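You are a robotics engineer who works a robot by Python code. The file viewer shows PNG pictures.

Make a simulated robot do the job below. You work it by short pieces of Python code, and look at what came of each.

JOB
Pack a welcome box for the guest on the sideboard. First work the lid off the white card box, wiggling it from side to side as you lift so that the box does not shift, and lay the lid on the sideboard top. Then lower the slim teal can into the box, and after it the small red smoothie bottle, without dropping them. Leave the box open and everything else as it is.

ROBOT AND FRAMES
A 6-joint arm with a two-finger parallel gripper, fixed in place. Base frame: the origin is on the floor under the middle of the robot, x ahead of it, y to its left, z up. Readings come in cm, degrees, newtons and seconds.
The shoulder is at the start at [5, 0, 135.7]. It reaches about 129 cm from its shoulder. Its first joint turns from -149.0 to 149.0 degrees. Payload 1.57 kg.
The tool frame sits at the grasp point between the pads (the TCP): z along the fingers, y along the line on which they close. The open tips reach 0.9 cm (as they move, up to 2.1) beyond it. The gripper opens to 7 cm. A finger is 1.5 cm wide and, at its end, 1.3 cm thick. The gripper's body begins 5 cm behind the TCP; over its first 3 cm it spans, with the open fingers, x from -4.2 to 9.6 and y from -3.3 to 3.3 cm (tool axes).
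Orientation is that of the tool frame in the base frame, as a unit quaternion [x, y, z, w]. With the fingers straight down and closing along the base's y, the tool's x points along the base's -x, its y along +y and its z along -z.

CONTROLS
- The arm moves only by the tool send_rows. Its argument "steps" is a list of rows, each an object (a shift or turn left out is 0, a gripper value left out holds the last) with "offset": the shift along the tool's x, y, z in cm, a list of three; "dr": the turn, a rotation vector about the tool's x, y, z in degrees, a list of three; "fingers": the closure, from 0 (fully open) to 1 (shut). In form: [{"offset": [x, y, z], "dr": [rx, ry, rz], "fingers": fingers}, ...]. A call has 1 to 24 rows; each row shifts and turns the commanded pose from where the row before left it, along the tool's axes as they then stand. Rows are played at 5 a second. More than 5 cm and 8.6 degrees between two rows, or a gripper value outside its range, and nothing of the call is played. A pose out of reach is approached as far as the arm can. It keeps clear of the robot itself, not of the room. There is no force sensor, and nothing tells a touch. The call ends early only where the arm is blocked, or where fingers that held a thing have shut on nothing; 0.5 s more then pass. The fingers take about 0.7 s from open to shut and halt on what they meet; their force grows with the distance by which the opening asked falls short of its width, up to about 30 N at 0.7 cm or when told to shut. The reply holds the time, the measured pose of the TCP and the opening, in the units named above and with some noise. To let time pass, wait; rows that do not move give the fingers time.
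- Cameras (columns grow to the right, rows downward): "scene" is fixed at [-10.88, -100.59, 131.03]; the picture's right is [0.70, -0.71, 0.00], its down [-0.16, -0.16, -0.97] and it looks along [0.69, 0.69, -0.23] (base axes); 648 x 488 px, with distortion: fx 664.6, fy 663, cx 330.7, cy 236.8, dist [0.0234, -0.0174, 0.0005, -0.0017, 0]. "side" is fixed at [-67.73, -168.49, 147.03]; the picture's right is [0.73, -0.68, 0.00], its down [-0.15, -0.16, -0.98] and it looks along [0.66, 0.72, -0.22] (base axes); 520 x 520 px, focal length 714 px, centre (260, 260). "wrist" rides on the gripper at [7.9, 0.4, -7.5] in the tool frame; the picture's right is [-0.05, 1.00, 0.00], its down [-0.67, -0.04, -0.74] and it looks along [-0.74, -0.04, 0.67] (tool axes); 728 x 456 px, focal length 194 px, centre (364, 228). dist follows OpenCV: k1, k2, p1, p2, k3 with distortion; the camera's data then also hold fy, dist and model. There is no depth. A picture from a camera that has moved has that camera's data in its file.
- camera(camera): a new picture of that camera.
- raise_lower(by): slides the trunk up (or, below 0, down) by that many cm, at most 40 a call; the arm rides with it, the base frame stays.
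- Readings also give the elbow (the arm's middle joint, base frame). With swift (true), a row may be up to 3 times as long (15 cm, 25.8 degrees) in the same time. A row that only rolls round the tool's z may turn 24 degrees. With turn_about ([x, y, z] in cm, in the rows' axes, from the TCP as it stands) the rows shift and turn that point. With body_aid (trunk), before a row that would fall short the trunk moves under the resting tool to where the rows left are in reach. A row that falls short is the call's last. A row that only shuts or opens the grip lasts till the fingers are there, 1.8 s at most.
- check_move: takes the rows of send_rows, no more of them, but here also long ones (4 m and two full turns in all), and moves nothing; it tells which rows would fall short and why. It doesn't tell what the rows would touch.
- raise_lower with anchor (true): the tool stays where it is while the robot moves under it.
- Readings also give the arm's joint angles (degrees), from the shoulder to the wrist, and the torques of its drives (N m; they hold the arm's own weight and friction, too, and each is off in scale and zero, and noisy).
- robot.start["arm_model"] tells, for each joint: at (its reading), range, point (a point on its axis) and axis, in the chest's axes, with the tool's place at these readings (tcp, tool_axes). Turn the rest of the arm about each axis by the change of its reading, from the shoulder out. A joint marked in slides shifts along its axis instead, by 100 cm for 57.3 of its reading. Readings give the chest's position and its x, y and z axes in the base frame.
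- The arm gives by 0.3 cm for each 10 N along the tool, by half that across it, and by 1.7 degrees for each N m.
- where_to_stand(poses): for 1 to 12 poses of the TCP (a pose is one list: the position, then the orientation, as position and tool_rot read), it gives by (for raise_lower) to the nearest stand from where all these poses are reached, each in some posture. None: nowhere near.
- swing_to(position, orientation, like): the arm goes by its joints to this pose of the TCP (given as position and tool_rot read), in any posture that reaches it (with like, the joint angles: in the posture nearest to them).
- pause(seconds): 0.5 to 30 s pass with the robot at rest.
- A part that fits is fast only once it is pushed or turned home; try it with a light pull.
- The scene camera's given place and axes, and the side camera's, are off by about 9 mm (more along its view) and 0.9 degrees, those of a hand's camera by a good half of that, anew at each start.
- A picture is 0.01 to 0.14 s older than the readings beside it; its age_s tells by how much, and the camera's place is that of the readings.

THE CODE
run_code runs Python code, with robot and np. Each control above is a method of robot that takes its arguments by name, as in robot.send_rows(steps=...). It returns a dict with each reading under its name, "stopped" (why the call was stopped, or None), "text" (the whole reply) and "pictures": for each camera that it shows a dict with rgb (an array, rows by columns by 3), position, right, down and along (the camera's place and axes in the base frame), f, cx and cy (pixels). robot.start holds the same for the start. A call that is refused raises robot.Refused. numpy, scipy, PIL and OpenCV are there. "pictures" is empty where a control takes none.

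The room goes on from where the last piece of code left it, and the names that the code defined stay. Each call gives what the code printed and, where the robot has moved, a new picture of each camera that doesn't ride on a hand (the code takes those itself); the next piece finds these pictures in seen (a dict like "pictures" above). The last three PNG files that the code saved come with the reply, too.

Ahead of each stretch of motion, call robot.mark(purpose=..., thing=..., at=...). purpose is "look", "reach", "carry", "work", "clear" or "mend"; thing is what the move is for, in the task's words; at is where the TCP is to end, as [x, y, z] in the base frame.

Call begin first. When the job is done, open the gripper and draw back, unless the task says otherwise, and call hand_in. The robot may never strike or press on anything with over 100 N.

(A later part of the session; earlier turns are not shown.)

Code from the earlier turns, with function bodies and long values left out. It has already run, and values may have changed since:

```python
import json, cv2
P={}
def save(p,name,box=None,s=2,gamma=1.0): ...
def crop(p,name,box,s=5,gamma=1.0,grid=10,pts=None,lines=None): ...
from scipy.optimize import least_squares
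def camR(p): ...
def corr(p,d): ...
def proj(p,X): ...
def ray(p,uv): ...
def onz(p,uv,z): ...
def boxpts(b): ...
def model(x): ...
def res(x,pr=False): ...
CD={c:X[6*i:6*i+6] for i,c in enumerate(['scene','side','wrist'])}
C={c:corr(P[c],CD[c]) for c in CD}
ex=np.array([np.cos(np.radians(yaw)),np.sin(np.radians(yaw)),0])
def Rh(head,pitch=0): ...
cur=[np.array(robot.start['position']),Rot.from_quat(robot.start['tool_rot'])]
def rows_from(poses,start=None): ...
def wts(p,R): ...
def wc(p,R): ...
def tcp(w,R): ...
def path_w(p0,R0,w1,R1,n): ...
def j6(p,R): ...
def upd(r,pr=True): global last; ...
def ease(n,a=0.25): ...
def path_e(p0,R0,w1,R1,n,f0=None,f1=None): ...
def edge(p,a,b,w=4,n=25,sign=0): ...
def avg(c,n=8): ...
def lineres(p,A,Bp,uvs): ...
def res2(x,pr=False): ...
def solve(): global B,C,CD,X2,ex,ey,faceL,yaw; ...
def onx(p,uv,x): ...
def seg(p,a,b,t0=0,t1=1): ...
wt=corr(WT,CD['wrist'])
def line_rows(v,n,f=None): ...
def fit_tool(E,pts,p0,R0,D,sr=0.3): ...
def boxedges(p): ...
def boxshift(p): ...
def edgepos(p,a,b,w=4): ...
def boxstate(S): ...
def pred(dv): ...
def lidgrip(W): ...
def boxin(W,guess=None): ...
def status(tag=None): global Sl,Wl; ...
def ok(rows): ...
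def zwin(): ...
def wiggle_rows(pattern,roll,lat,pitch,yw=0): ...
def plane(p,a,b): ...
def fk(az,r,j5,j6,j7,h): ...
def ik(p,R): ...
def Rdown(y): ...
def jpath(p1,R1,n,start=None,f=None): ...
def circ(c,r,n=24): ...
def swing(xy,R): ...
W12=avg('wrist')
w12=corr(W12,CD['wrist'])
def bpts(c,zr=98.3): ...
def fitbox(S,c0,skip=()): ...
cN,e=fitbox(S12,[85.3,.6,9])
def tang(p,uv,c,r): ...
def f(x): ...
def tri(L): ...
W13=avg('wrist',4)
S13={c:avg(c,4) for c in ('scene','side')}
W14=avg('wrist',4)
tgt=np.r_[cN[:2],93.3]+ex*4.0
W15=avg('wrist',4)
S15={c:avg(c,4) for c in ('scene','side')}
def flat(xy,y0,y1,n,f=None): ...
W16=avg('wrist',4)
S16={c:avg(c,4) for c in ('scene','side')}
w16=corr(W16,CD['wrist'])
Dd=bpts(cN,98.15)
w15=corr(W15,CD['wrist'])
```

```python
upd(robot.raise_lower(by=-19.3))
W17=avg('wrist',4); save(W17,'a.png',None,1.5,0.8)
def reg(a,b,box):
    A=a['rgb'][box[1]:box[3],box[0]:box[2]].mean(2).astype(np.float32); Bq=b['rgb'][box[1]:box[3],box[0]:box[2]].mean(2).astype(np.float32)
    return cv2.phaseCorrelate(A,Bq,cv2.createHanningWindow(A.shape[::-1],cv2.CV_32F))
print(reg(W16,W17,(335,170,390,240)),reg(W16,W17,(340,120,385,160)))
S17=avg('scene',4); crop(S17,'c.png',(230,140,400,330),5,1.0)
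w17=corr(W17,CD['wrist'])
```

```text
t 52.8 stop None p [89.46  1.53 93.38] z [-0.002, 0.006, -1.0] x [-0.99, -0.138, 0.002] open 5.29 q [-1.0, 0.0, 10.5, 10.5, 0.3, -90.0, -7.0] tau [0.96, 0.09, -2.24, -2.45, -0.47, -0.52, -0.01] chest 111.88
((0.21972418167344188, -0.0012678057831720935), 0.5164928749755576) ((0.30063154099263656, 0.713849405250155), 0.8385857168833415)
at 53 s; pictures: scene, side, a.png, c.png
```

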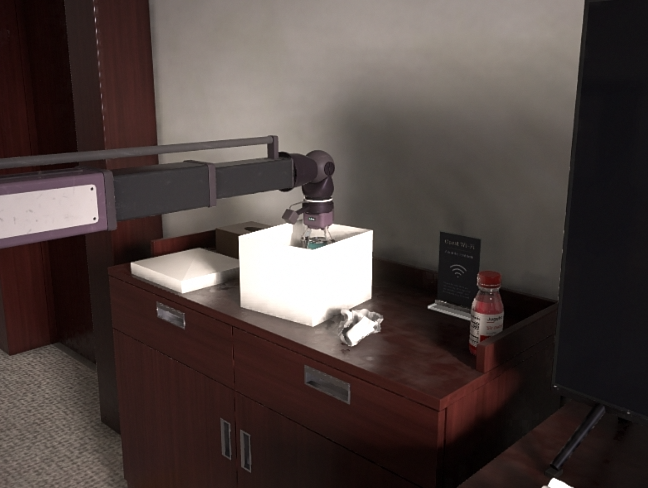

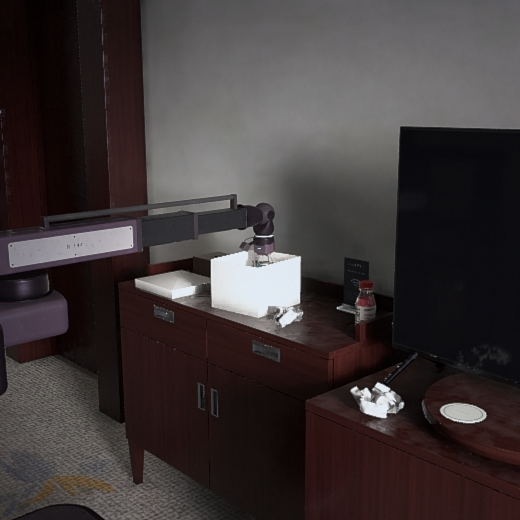

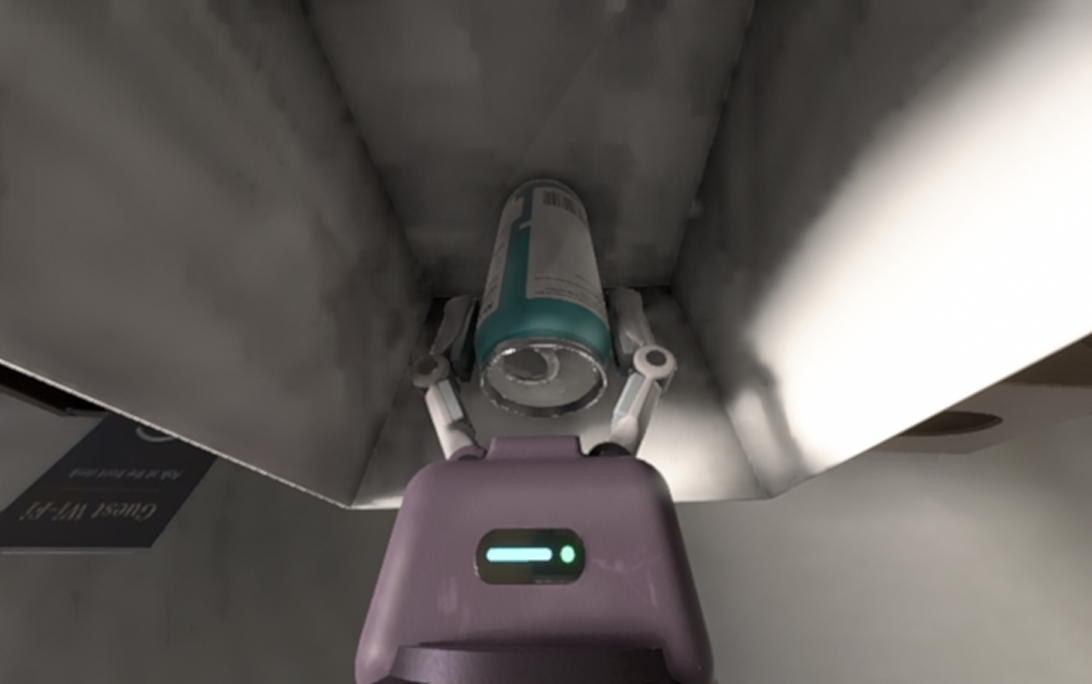

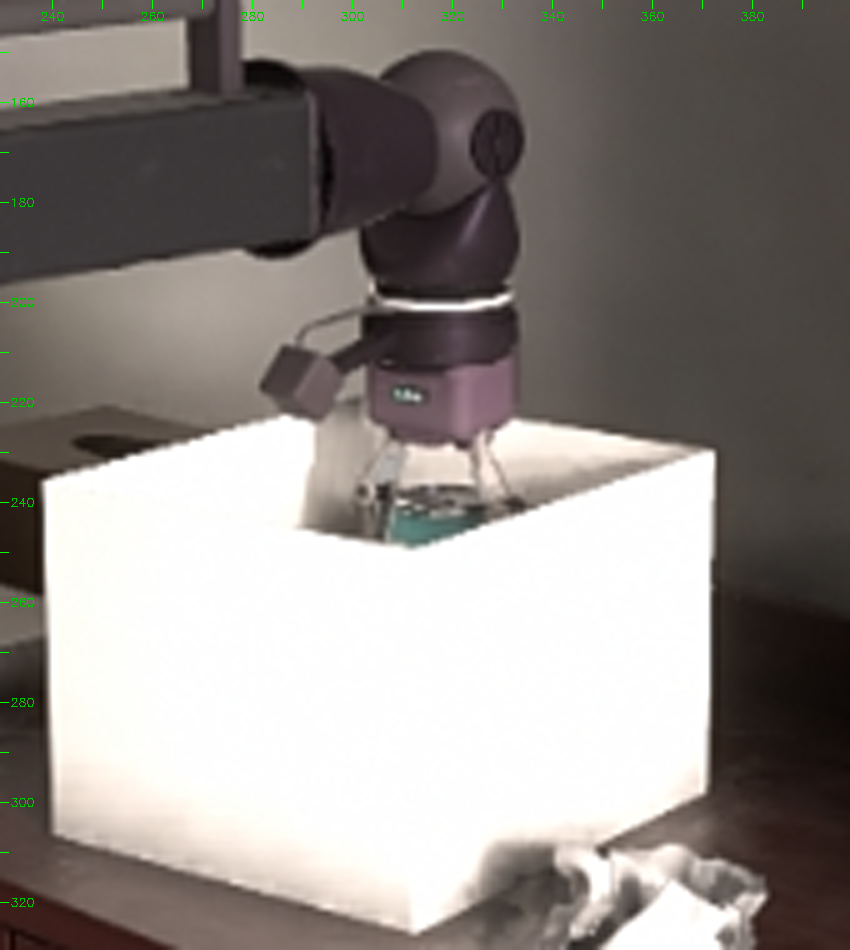

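```python
robot.mark(purpose='clear',thing='slim teal can',at=[89.6,1.4,103.3])
upd(robot.send_rows(steps=[dict(fingers=0.0)]))
assert last['opening']>6.6
upd(robot.raise_lower(by=10.0))
W18=avg('wrist',4); save(W18,'a.png',None,1.5,0.7)
bl=[(w12,edge(W12,(50,89),(100,76.5),w=3)),(w12,edge(W12,(125,149),(158,131),w=3)),(C['scene'],edge(P['scene'],(470.5,318),(469,343),w=3)),(C['scene'],edge(P['scene'],(503.3,313),(502.5,328),w=3)),(C['wrist'],edge(P['wrist'],(349,184),(348,197),w=2)),(C['wrist'],edge(P['wrist'],(325.5,186),(323,195),w=2))]
s=least_squares(lambda x:[tang(p,uv,x[:2],x[2]) for p,e in bl for uv in e[:2]],[89.2,-41.8,2.9]); print(s.x,s.fun); bot=s.x
print(tri([(w15,(114.5,111.5)),(C['scene'],(488.8,273.2)),(C['wrist'],(332.2,222.3))]))
crop(W15,'b.png',(75,45,225,145),7,0.7,pts=proj(w15,circ([bot[0],bot[1],97.15],2.03)))
crop(P['scene'],'c.png',(455,260,520,365),9,0.7,pts=np.r_[proj(C['scene'],circ([bot[0],bot[1],97.15],2.03,12)),proj(C['scene'],circ([bot[0],bot[1],95.5],2.03,12))])
```

```text
t 53.8 stop None p [89.6   1.39 93.32] z [-0.0, 0.004, -1.0] x [-0.99, -0.138, -0.0] open 6.97 q [-0.9, 0.0, 10.5, 10.5, 0.2, -90.0, -7.0] tau [0.11, 0.06, -0.06, -0.3, 0.04, -0.04, -0.04] chest 111.8
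t 55.3 stop None p [ 89.57   1.42 103.45] z [-0.0, 0.004, -1.0] x [-0.99, -0.138, -0.0] open 6.97 q [-1.0, 0.0, 10.5, 10.5, 0.2, -90.0, -7.0] tau [-0.4, 0.07, 0.08, -0.09, 0.01, -0.01, 0.01] chest 121.93
[ 89.41 -41.92   2.89] [-0.13 -0.1   0.08  0.06  0.07  0.08 -0.14 -0.15 -0.11 -0.01  0.18  0.17]
[ 89.29 -41.81  96.99]
at 55 s; pictures: scene, side, a.png, b.png, c.png
```

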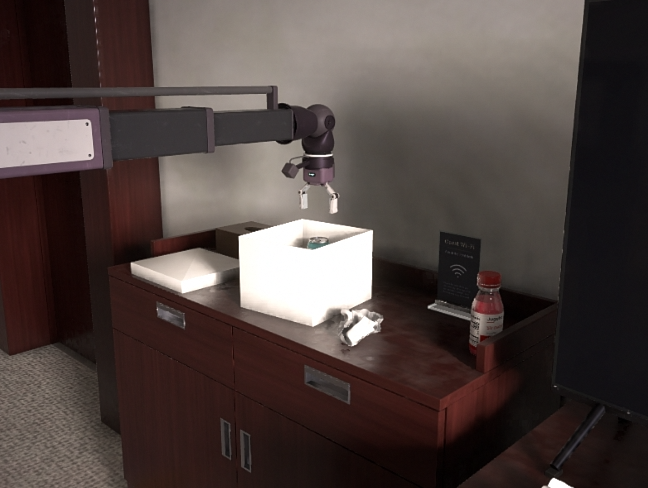

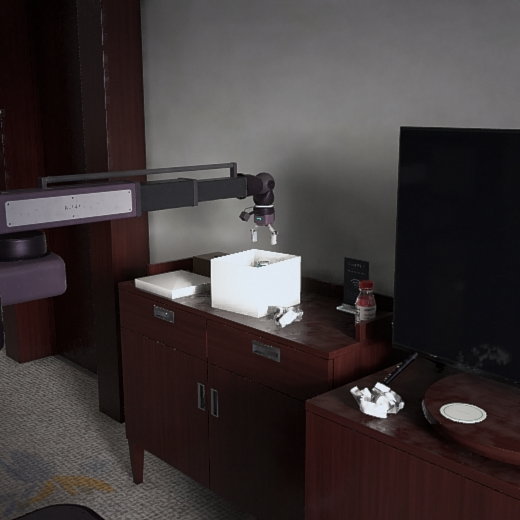

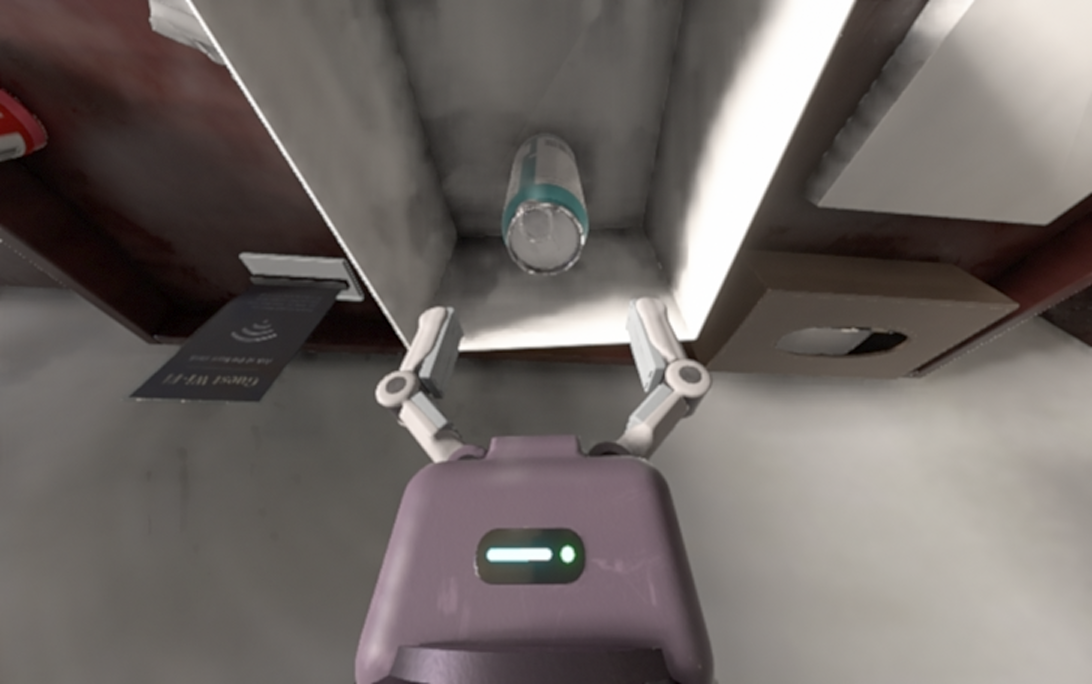

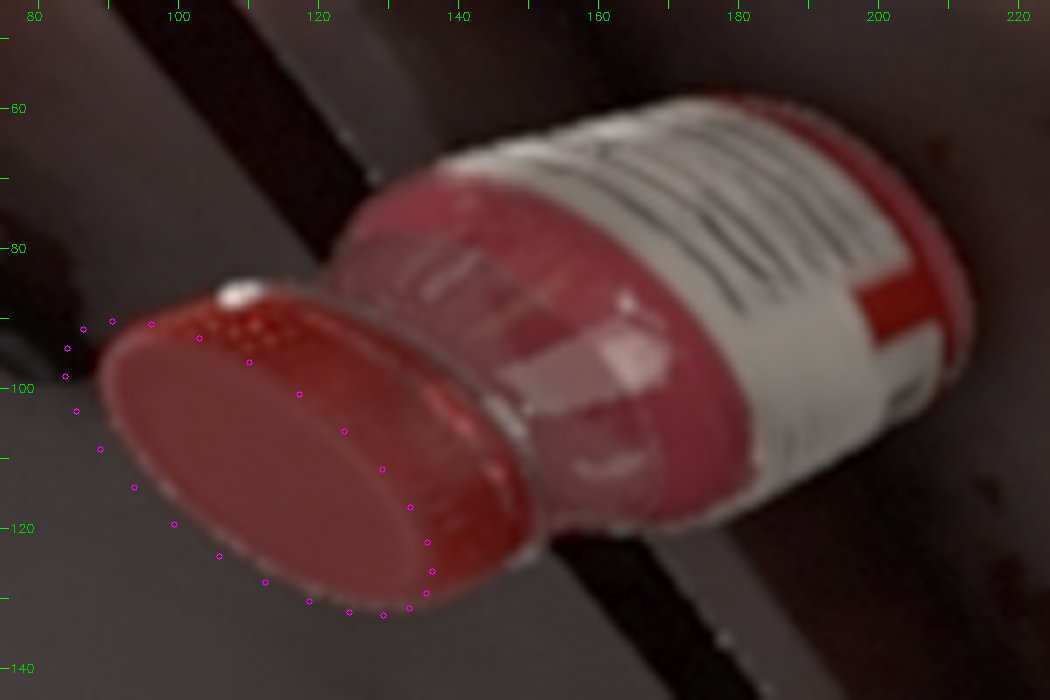

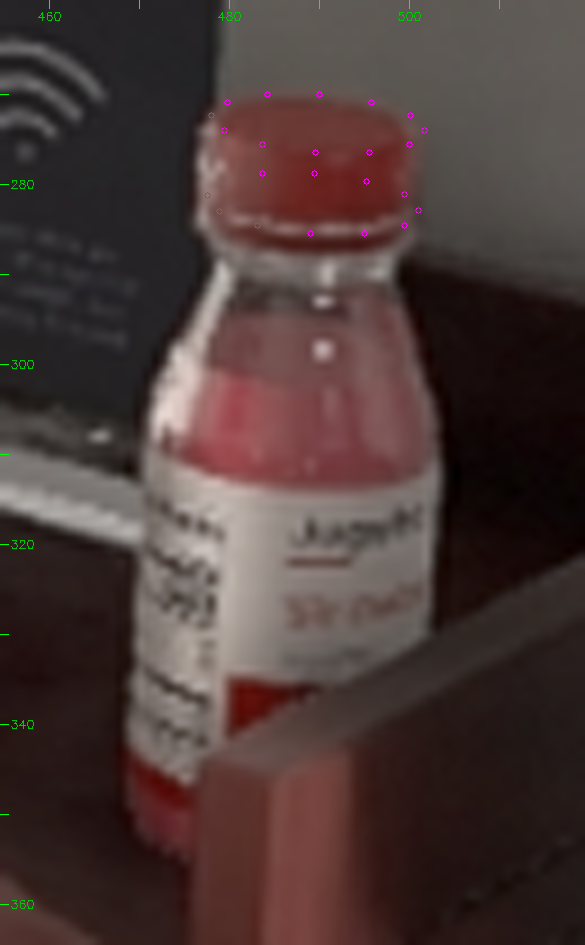

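```python
bt=np.array([89.3,-41.85,96.3])
robot.mark(purpose='reach',thing='small red smoothie bottle',at=[float(v) for v in bt])
print(zwin())
flat(bt,8,8,12)
W19=avg('wrist',4); w19=corr(W19,CD['wrist'])
crop(W19,'b.png',(280,80,450,240),6,0.7,pts=proj(w19,circ([bt[0],bt[1],97.05],1.9)))
S19={c:avg(c,4) for c in ('scene','side')}; print(fitbox(S19,cN[:3])); crop(S19['scene'],'c.png',(440,190,540,365),5,0.7)
```

```text
[-0.2, -0.1, -0.0, 0.1, 0.2]
t 56.5 stop None p [ 89.41 -10.2  103.24] z [-0.002, 0.006, -1.0] x [-0.99, -0.14, 0.002] open 6.97 q [7.0, 0.0, 10.6, 10.6, 0.4, -90.0, -15.0] tau [-0.04, 0.06, -0.14, -0.26, -0.09, 0.07, 0.05] chest 121.74
["out of reach, approached as far as the arm can: row 4 (row 4: the arm can't take that pose from this posture; short by 1.1 cm and 0.0 degrees)"]
(array([85.66,  0.91,  8.13, 98.11]), np.float64(0.15779935496489755))
at 56 s; pictures: scene, side, b.png, c.png
```

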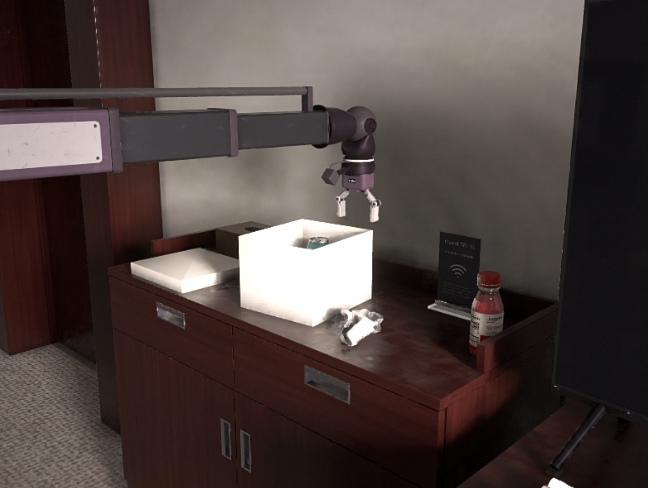

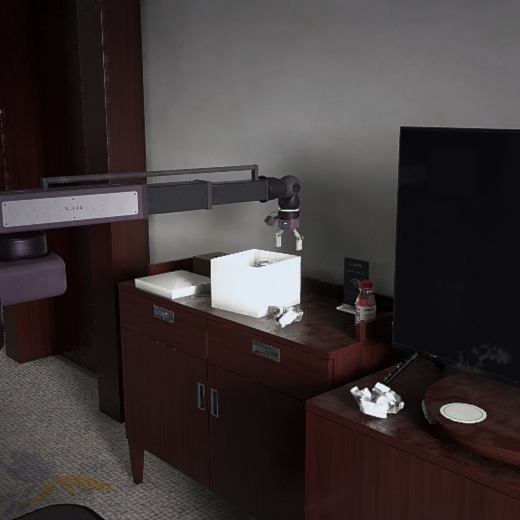

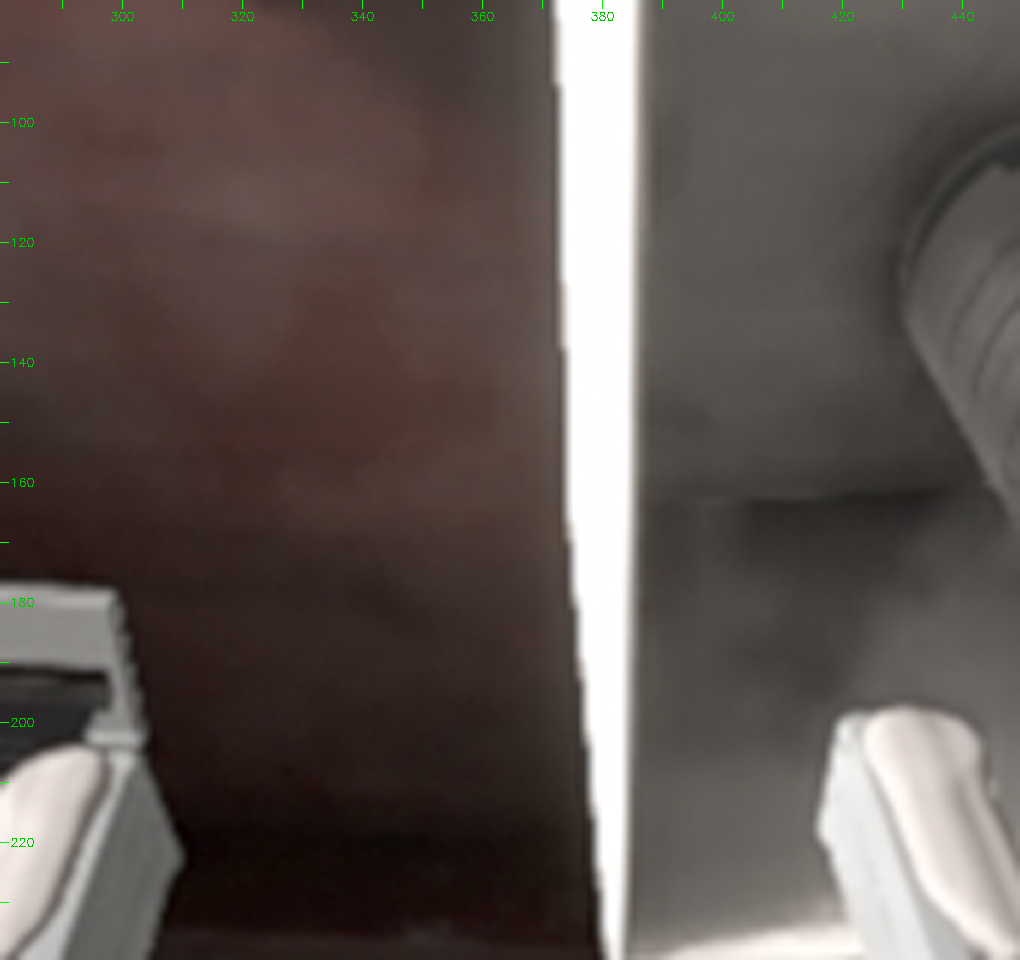

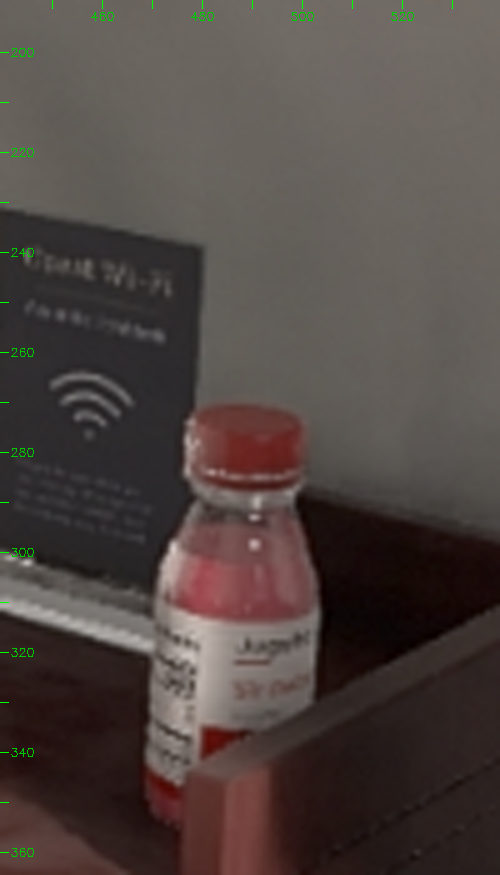

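```python
swing(bt,Rdown(8))
W19=avg('wrist',4); w19=corr(W19,CD['wrist'])
crop(W19,'b.png',(280,80,450,240),6,0.7,pts=proj(w19,circ([bt[0],bt[1],97.05],1.9)))
S19={c:avg(c,4) for c in ('scene','side')}; print(fitbox(S19,cN[:3])); crop(S19['scene'],'c.png',(440,190,540,365),5,0.7)
```

```text
t 58.6 stop None p [ 89.24 -41.93 103.16] z [-0.0, 0.006, -1.0] x [-0.99, -0.14, -0.0] open 6.97 q [26.5, 0.0, 13.2, 13.2, 0.3, -90.1, -34.5] tau [-0.84, 0.07, -0.19, -0.31, -0.07, 0.08, 0.04] chest 121.74
(array([85.66,  0.92,  8.13, 98.11]), np.float64(0.15487442142837501))
at 59 s; pictures: scene, side, b.png, c.png
```

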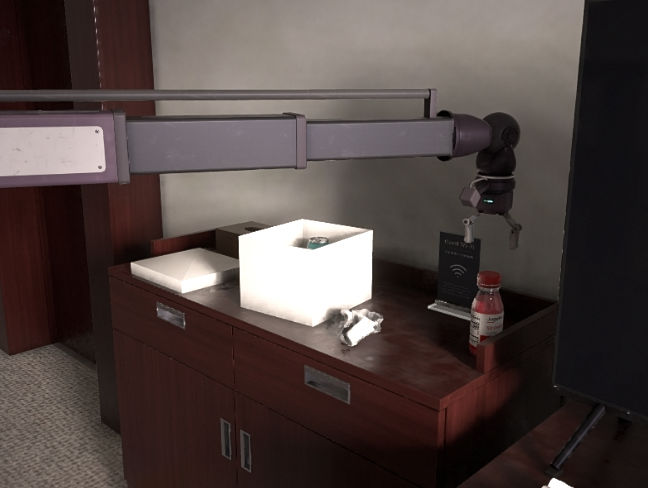

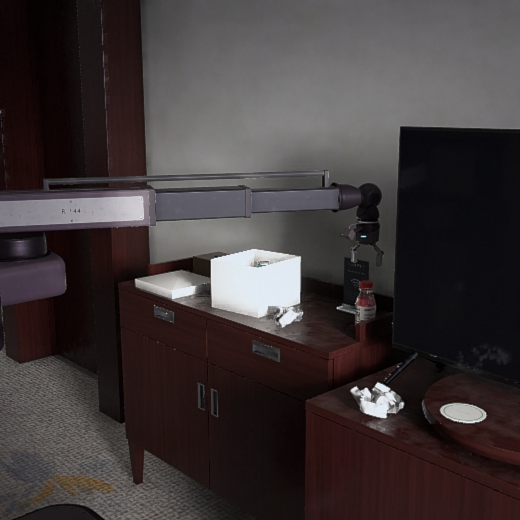

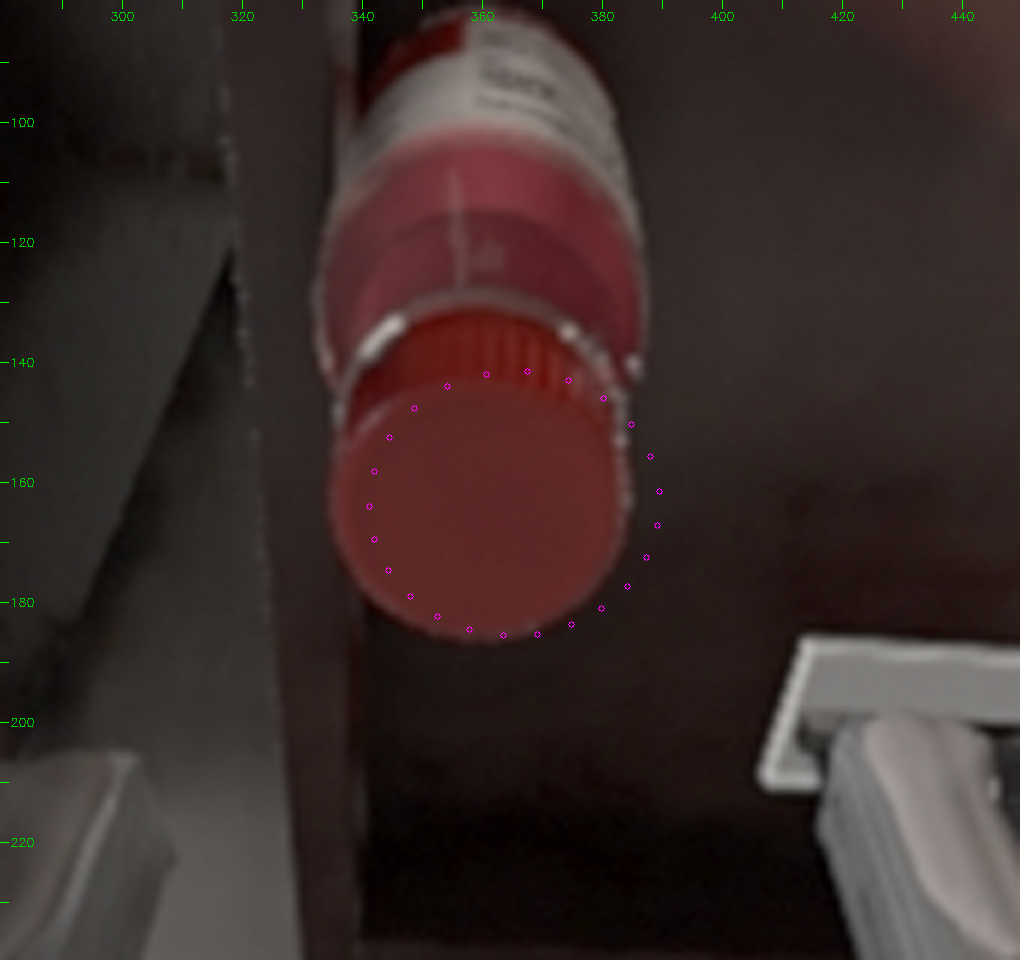

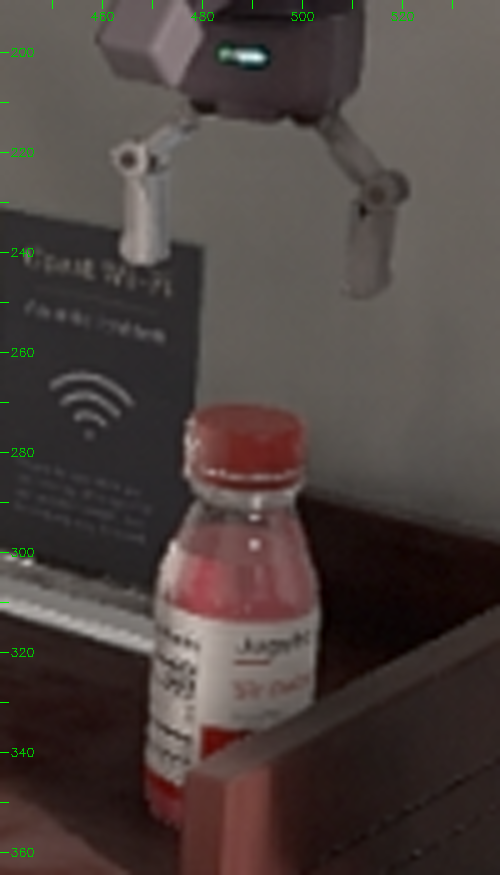

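```python
off=np.mean([onz(wt,uv,6.15) for uv in [(334.6,164),(384.4,162.5),(359.5,142.5),(360,186.7)]],0); print(off)
assert np.abs(off[:2]).max()<0.5
upd(robot.raise_lower(by=-6.9))
W20=avg('wrist',4); crop(W20,'b.png',(250,90,480,300),5,0.6)
crop(avg('scene',4),'c.png',(440,220,540,365),5,0.6)
```

```text
[ 0.07 -0.15  6.15]
t 59.7 stop None p [ 89.33 -41.91  96.23] z [-0.0, 0.004, -1.0] x [-0.99, -0.138, -0.0] open 6.97 q [26.5, 0.0, 13.2, 13.2, 0.2, -90.1, -34.4] tau [-0.26, 0.08, -0.19, -0.3, 0.01, -0.04, 0.01] chest 114.79
at 60 s; pictures: scene, side, b.png, c.png
```

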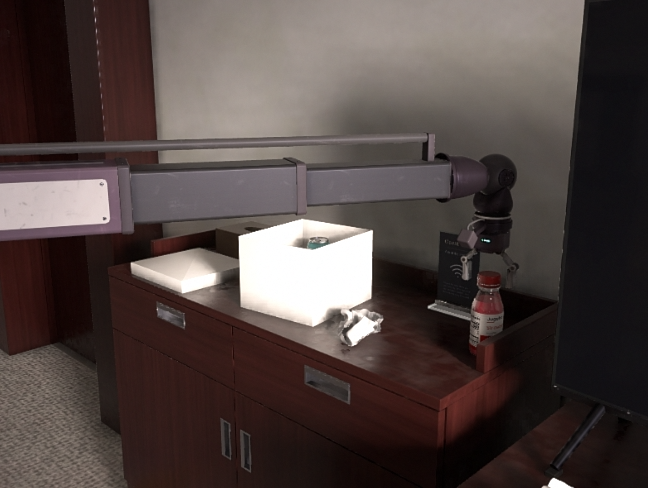

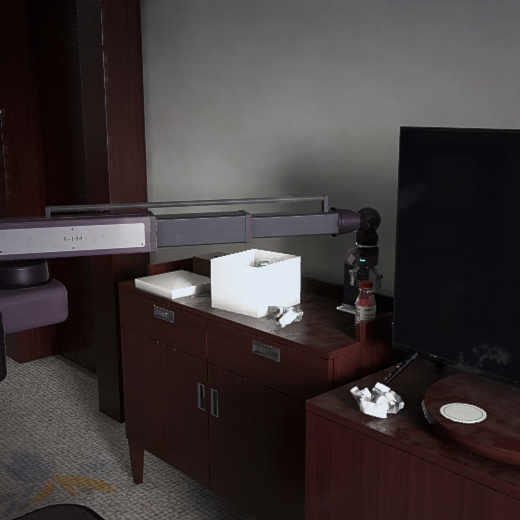

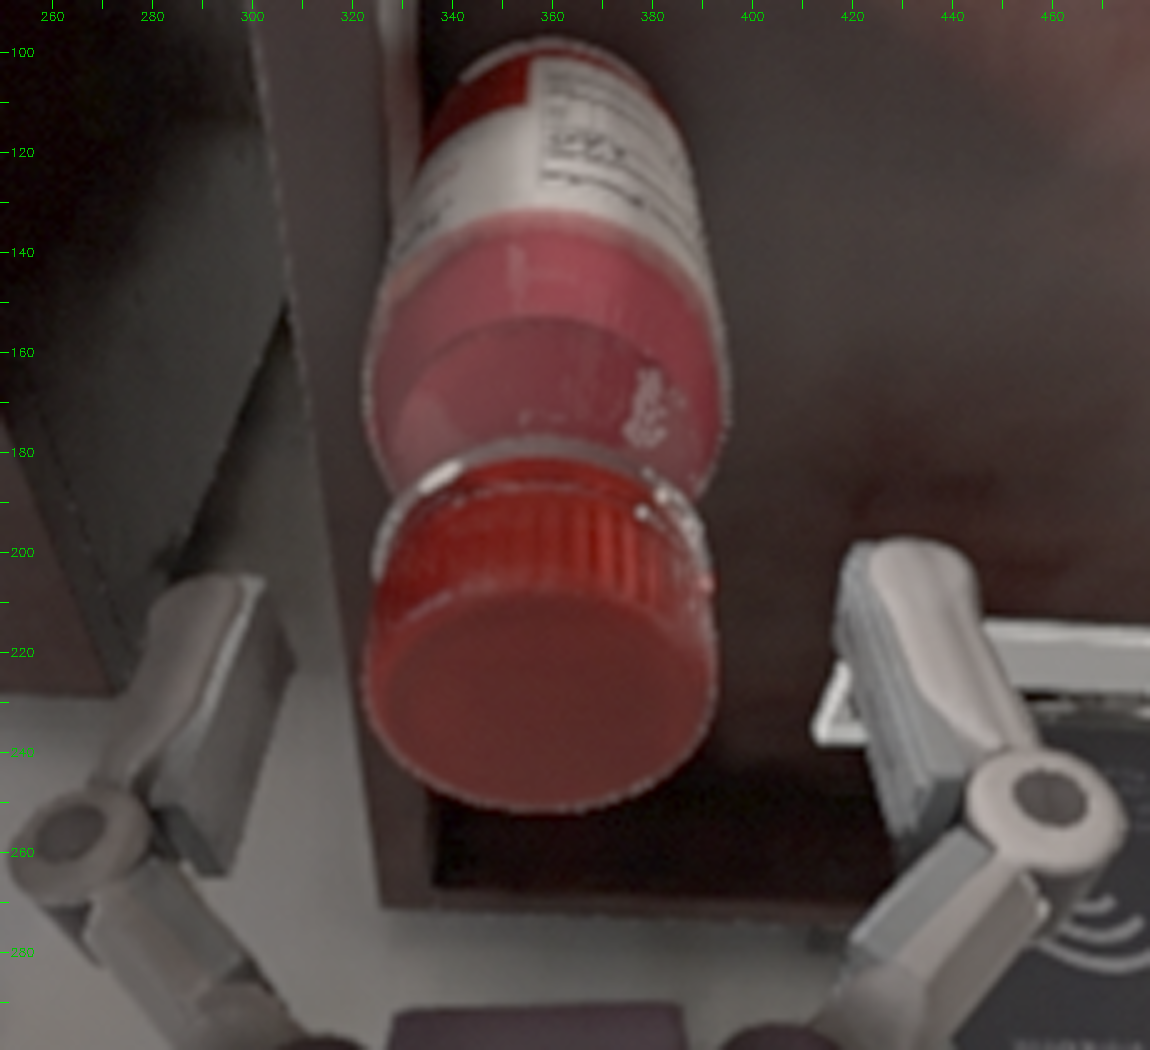

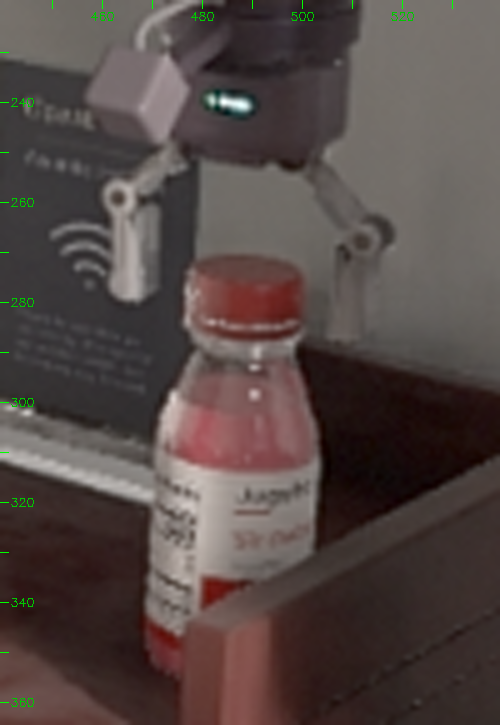

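```python
upd(robot.send_rows(steps=[dict(fingers=0.58)]))
assert 3.5<last['opening']<4.4
W21=avg('wrist',4)
tg2=np.r_[cN[:2],96.55]-ex*4.2
robot.mark(purpose='carry',thing='small red smoothie bottle',at=[float(v) for v in tg2])
upd(robot.raise_lower(by=20.0))
W22=avg('wrist',4); save(np.hstack([W21['rgb'][80:320,250:480],W22['rgb'][80:320,250:480]]),'a.png',None,3,0.6)
S22={c:avg(c,4) for c in ('scene','side')}; print(fitbox(S22,cN[:3]))
```

```text
t 60.5 stop None p [ 89.28 -41.89  96.43] z [-0.0, 0.004, -1.0] x [-0.99, -0.138, -0.0] open 4.0 q [26.5, 0.0, 13.2, 13.2, 0.2, -90.1, -34.4] tau [-0.37, 0.08, -0.36, -0.49, 0.12, -0.11, 0.0] chest 114.97
t 63.3 stop None p [ 89.32 -41.9  116.29] z [-0.0, 0.004, -1.0] x [-0.99, -0.138, -0.0] open 4.0 q [26.4, 0.0, 13.2, 13.2, 0.2, -90.1, -34.4] tau [-0.24, 0.12, 0.13, 0.05, 0.0, -0.04, 0.0] chest 134.82
(array([85.66,  0.91,  8.13, 98.11]), np.float64(0.1545612271133693))
at 63 s; pictures: scene, side, a.png
```

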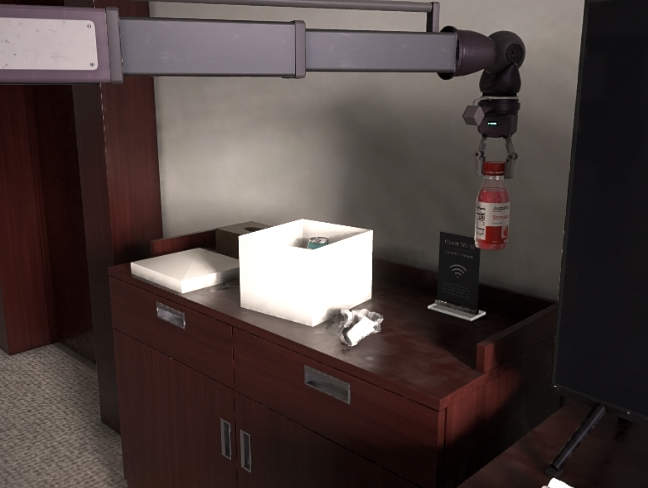

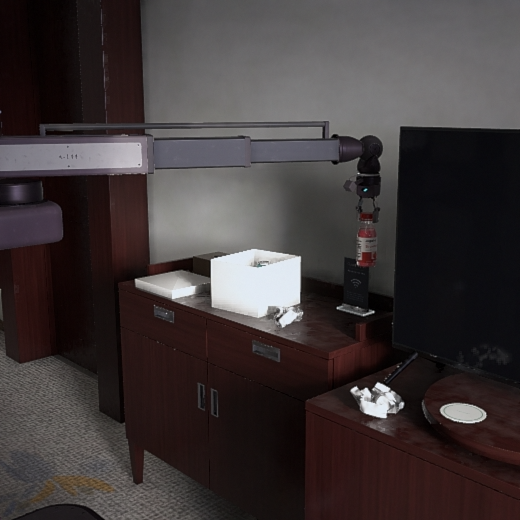

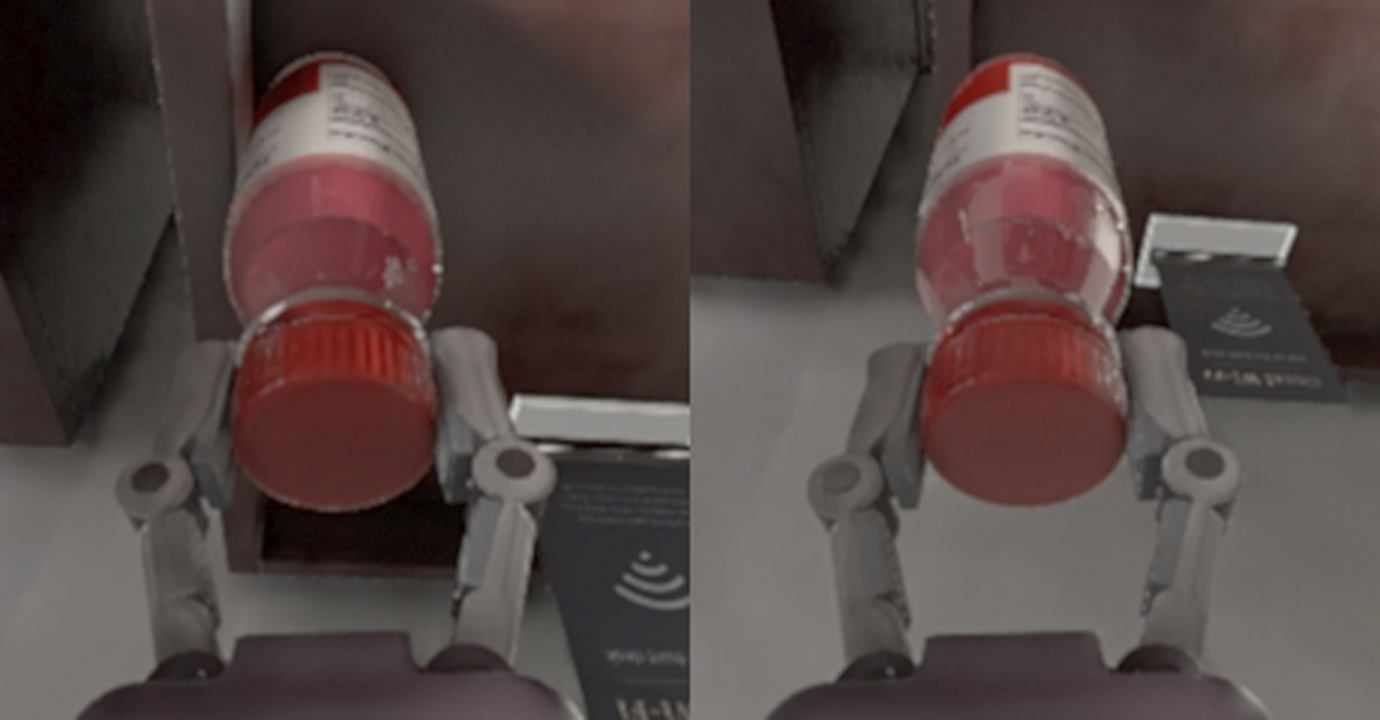

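```python
swing(tg2,Rdown(8))
W23=avg('wrist',4); save(W23,'a.png',None,2,0.7)
S23={c:avg(c,4) for c in ('scene','side')}; print(fitbox(S23,cN[:3])); print(reg(W22,W23,(320,200,400,260)),reg(W22,W23,(335,92,390,140)))
crop(S23['scene'],'c.png',(230,110,400,330),5,0.9,pts=proj(C['scene'],circ([tg2[0],tg2[1],102.2],2.6,16)))
```

```text
t 66.5 stop None p [ 81.56   0.39 116.44] z [-0.0, 0.004, -1.0] x [-0.99, -0.138, -0.0] open 4.0 q [-0.2, 0.0, 8.2, 8.2, 0.2, -90.0, -7.7] tau [-0.22, 0.08, 0.06, -0.15, -0.02, 0.01, 0.0] chest 134.96
(array([85.65,  0.91,  8.12, 98.11]), np.float64(0.15461904847926253))
((-0.14807116808602672, -0.13768155387571568), 0.3560411524772644) ((0.1750034557771052, 0.10798300586294118), 0.807570796377129)
at 66 s; pictures: scene, side, a.png, c.png
```

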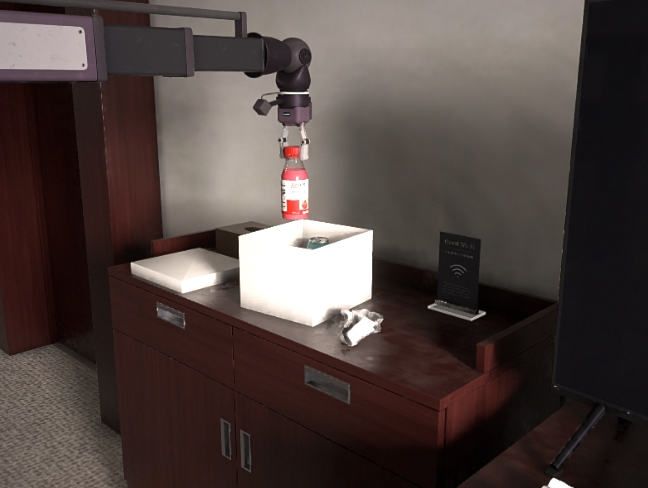

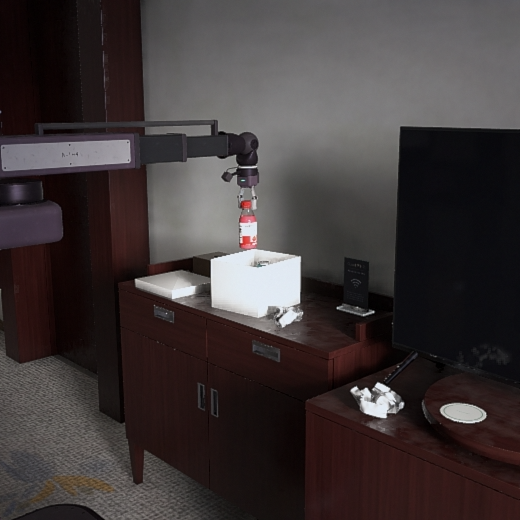

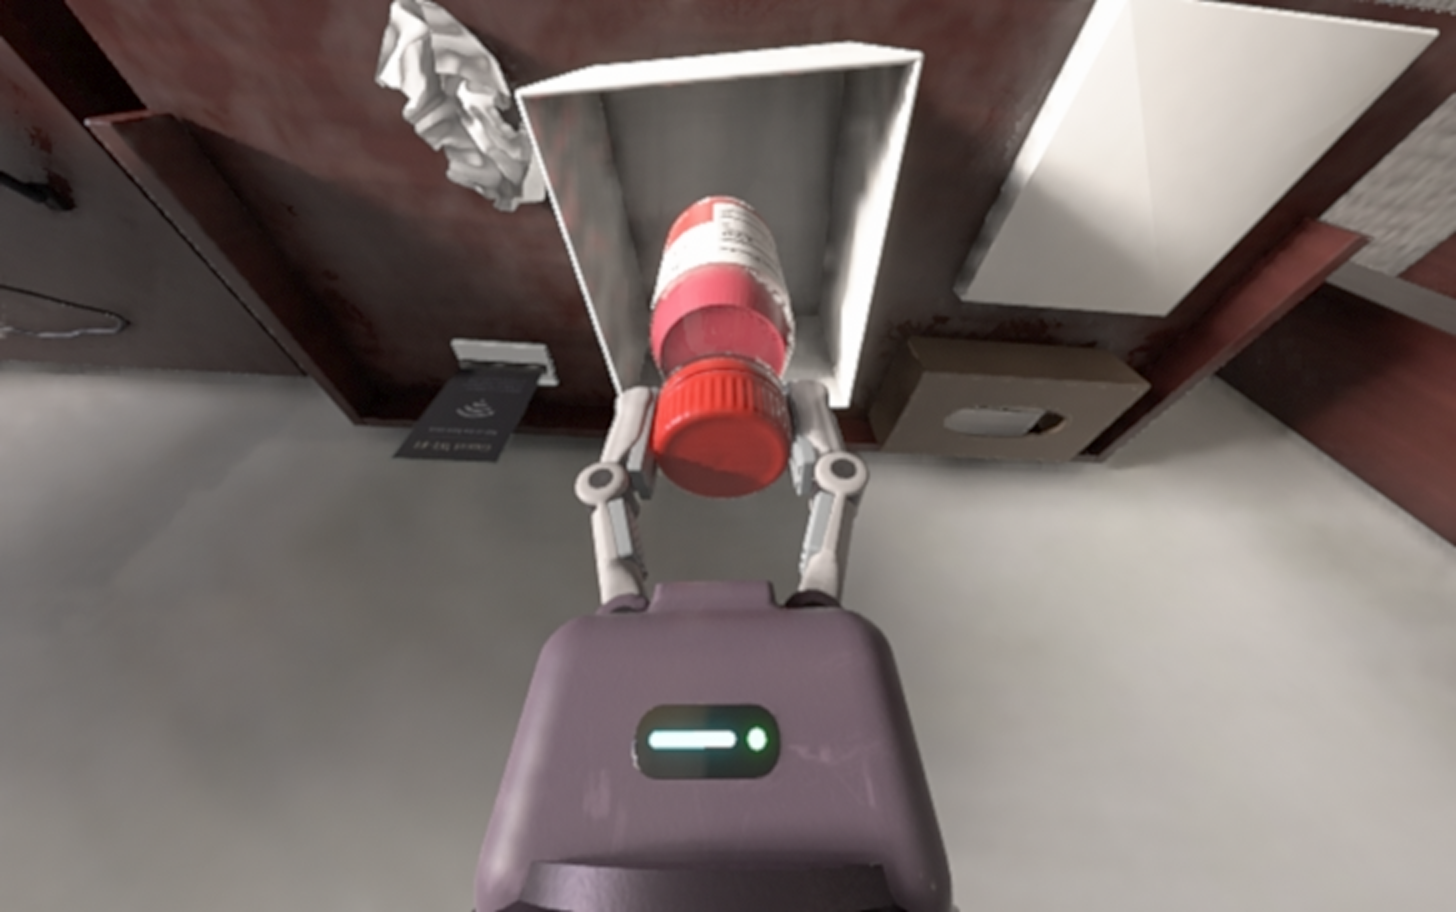

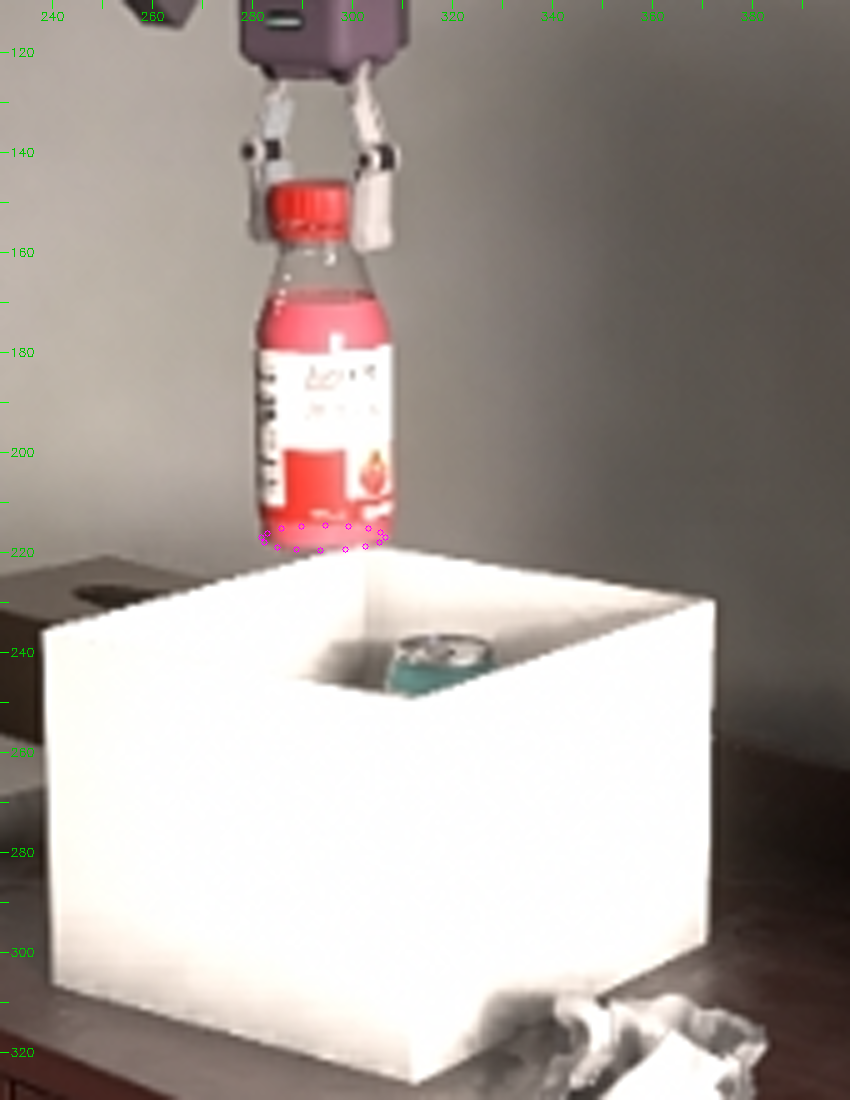

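```python
upd(robot.raise_lower(by=-19.7))
W24=avg('wrist',4); save(np.hstack([W23['rgb'][60:320,250:480],W24['rgb'][60:320,250:480]]),'a.png',None,3,0.6)
print(reg(W23,W24,(320,200,400,260)),reg(W23,W24,(335,92,390,140)))
```

```text
t 69.3 stop None p [81.41  0.32 96.82] z [-0.0, 0.004, -1.0] x [-0.99, -0.138, -0.0] open 4.0 q [-0.2, 0.0, 8.2, 8.2, 0.2, -90.0, -7.8] tau [-0.62, 0.06, -0.44, -0.5, 0.23, -0.16, -0.05] chest 115.31
((-0.04029932046108087, 0.07666766095081101), 0.7579576110839844) ((1.4207797037229852, -0.1438793865342447), 0.06918433854977289)
at 69 s; pictures: scene, side, a.png
```

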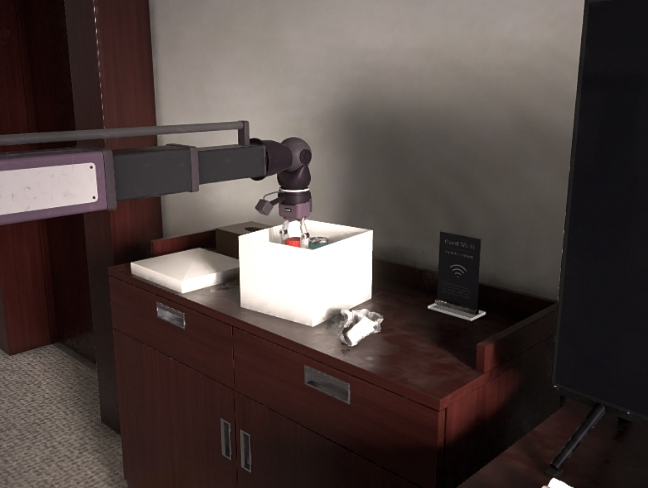

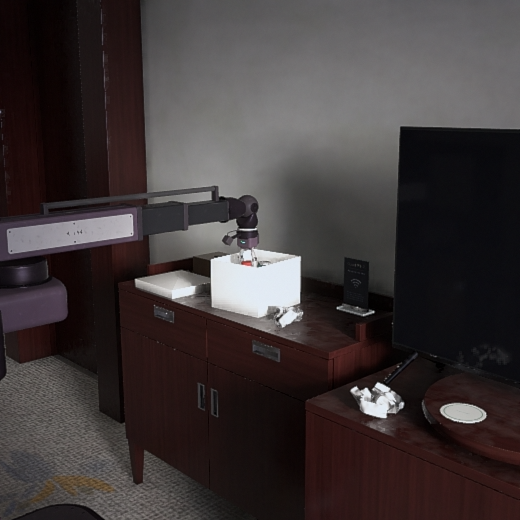

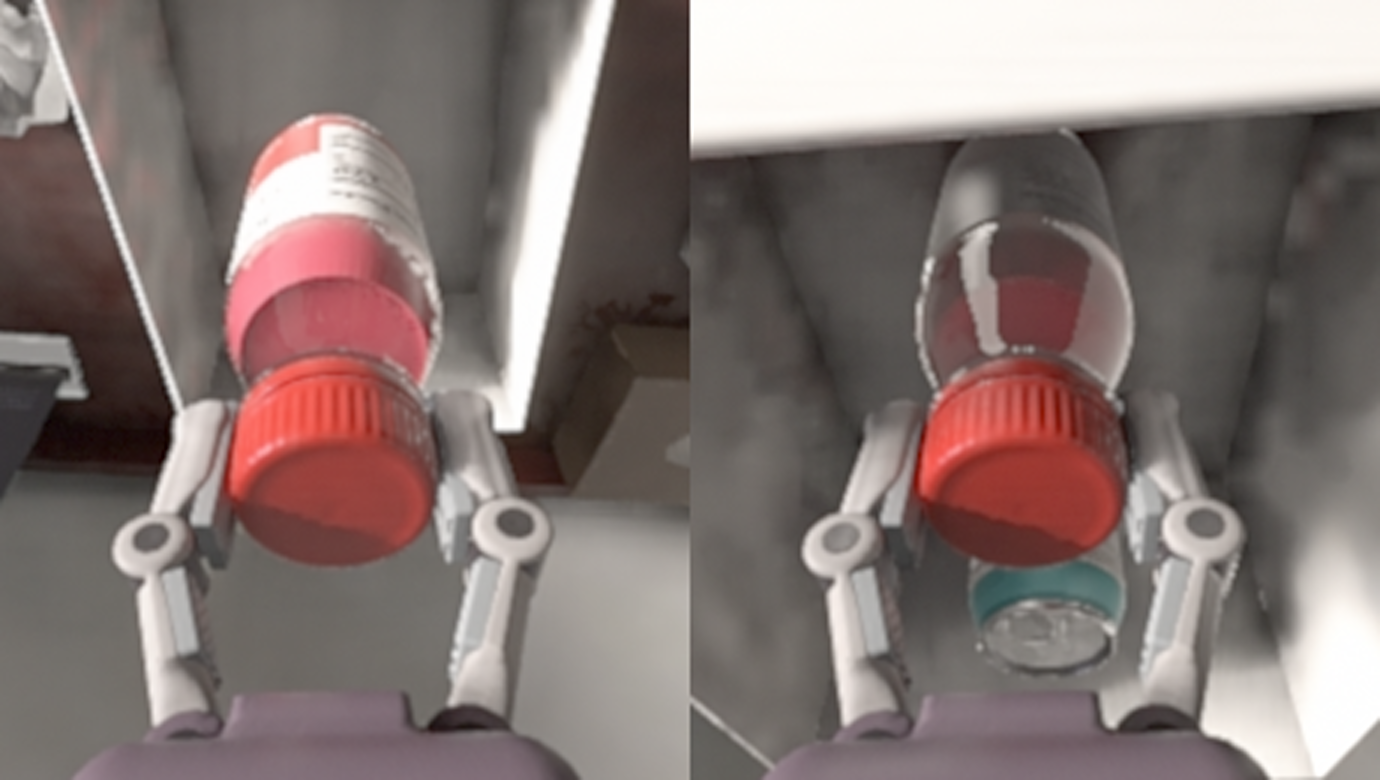

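```python
robot.mark(purpose='clear',thing='small red smoothie bottle',at=[81.5,0.3,116.7])
upd(robot.send_rows(steps=[dict(fingers=0.0)]))
assert last['opening']>6.6
W25=avg('wrist',4); print(reg(W24,W25,(330,200,390,260)))
upd(robot.raise_lower(by=20.0))
W26=avg('wrist',4); save(W26,'a.png',None,2,0.7)
S26={c:avg(c,4) for c in ('scene','side')}; print(fitbox(S26,cN[:3]))
save(S26['scene'],'b.png',(90,180,580,440),3,0.8)
save(np.clip(np.abs(S26['scene']['rgb']-P['scene']['rgb'])*3,0,255),'c.png',(90,180,580,440),2)
```

```text
t 70.5 stop None p [81.55  0.39 96.53] z [-0.002, 0.006, -1.0] x [-0.99, -0.138, 0.002] open 7.02 q [-0.2, 0.0, 8.2, 8.2, 0.3, -90.0, -7.7] tau [-0.16, 0.08, -0.03, 0.23, 0.03, -0.01, 0.0] chest 115.18
((-1.473658068782182, 1.7656763070736545), 0.4723881689707438)
t 73.3 stop None p [ 81.51   0.37 116.56] z [-0.002, 0.006, -1.0] x [-0.99, -0.138, 0.002] open 7.02 q [-0.2, 0.0, 8.2, 8.2, 0.3, -90.0, -7.7] tau [-0.21, 0.07, 0.2, 0.11, 0.03, -0.01, 0.0] chest 135.1
(array([85.65,  0.91,  8.14, 98.11]), np.float64(0.15947248128566938))
at 73 s; pictures: scene, side, a.png, b.png, c.png
```

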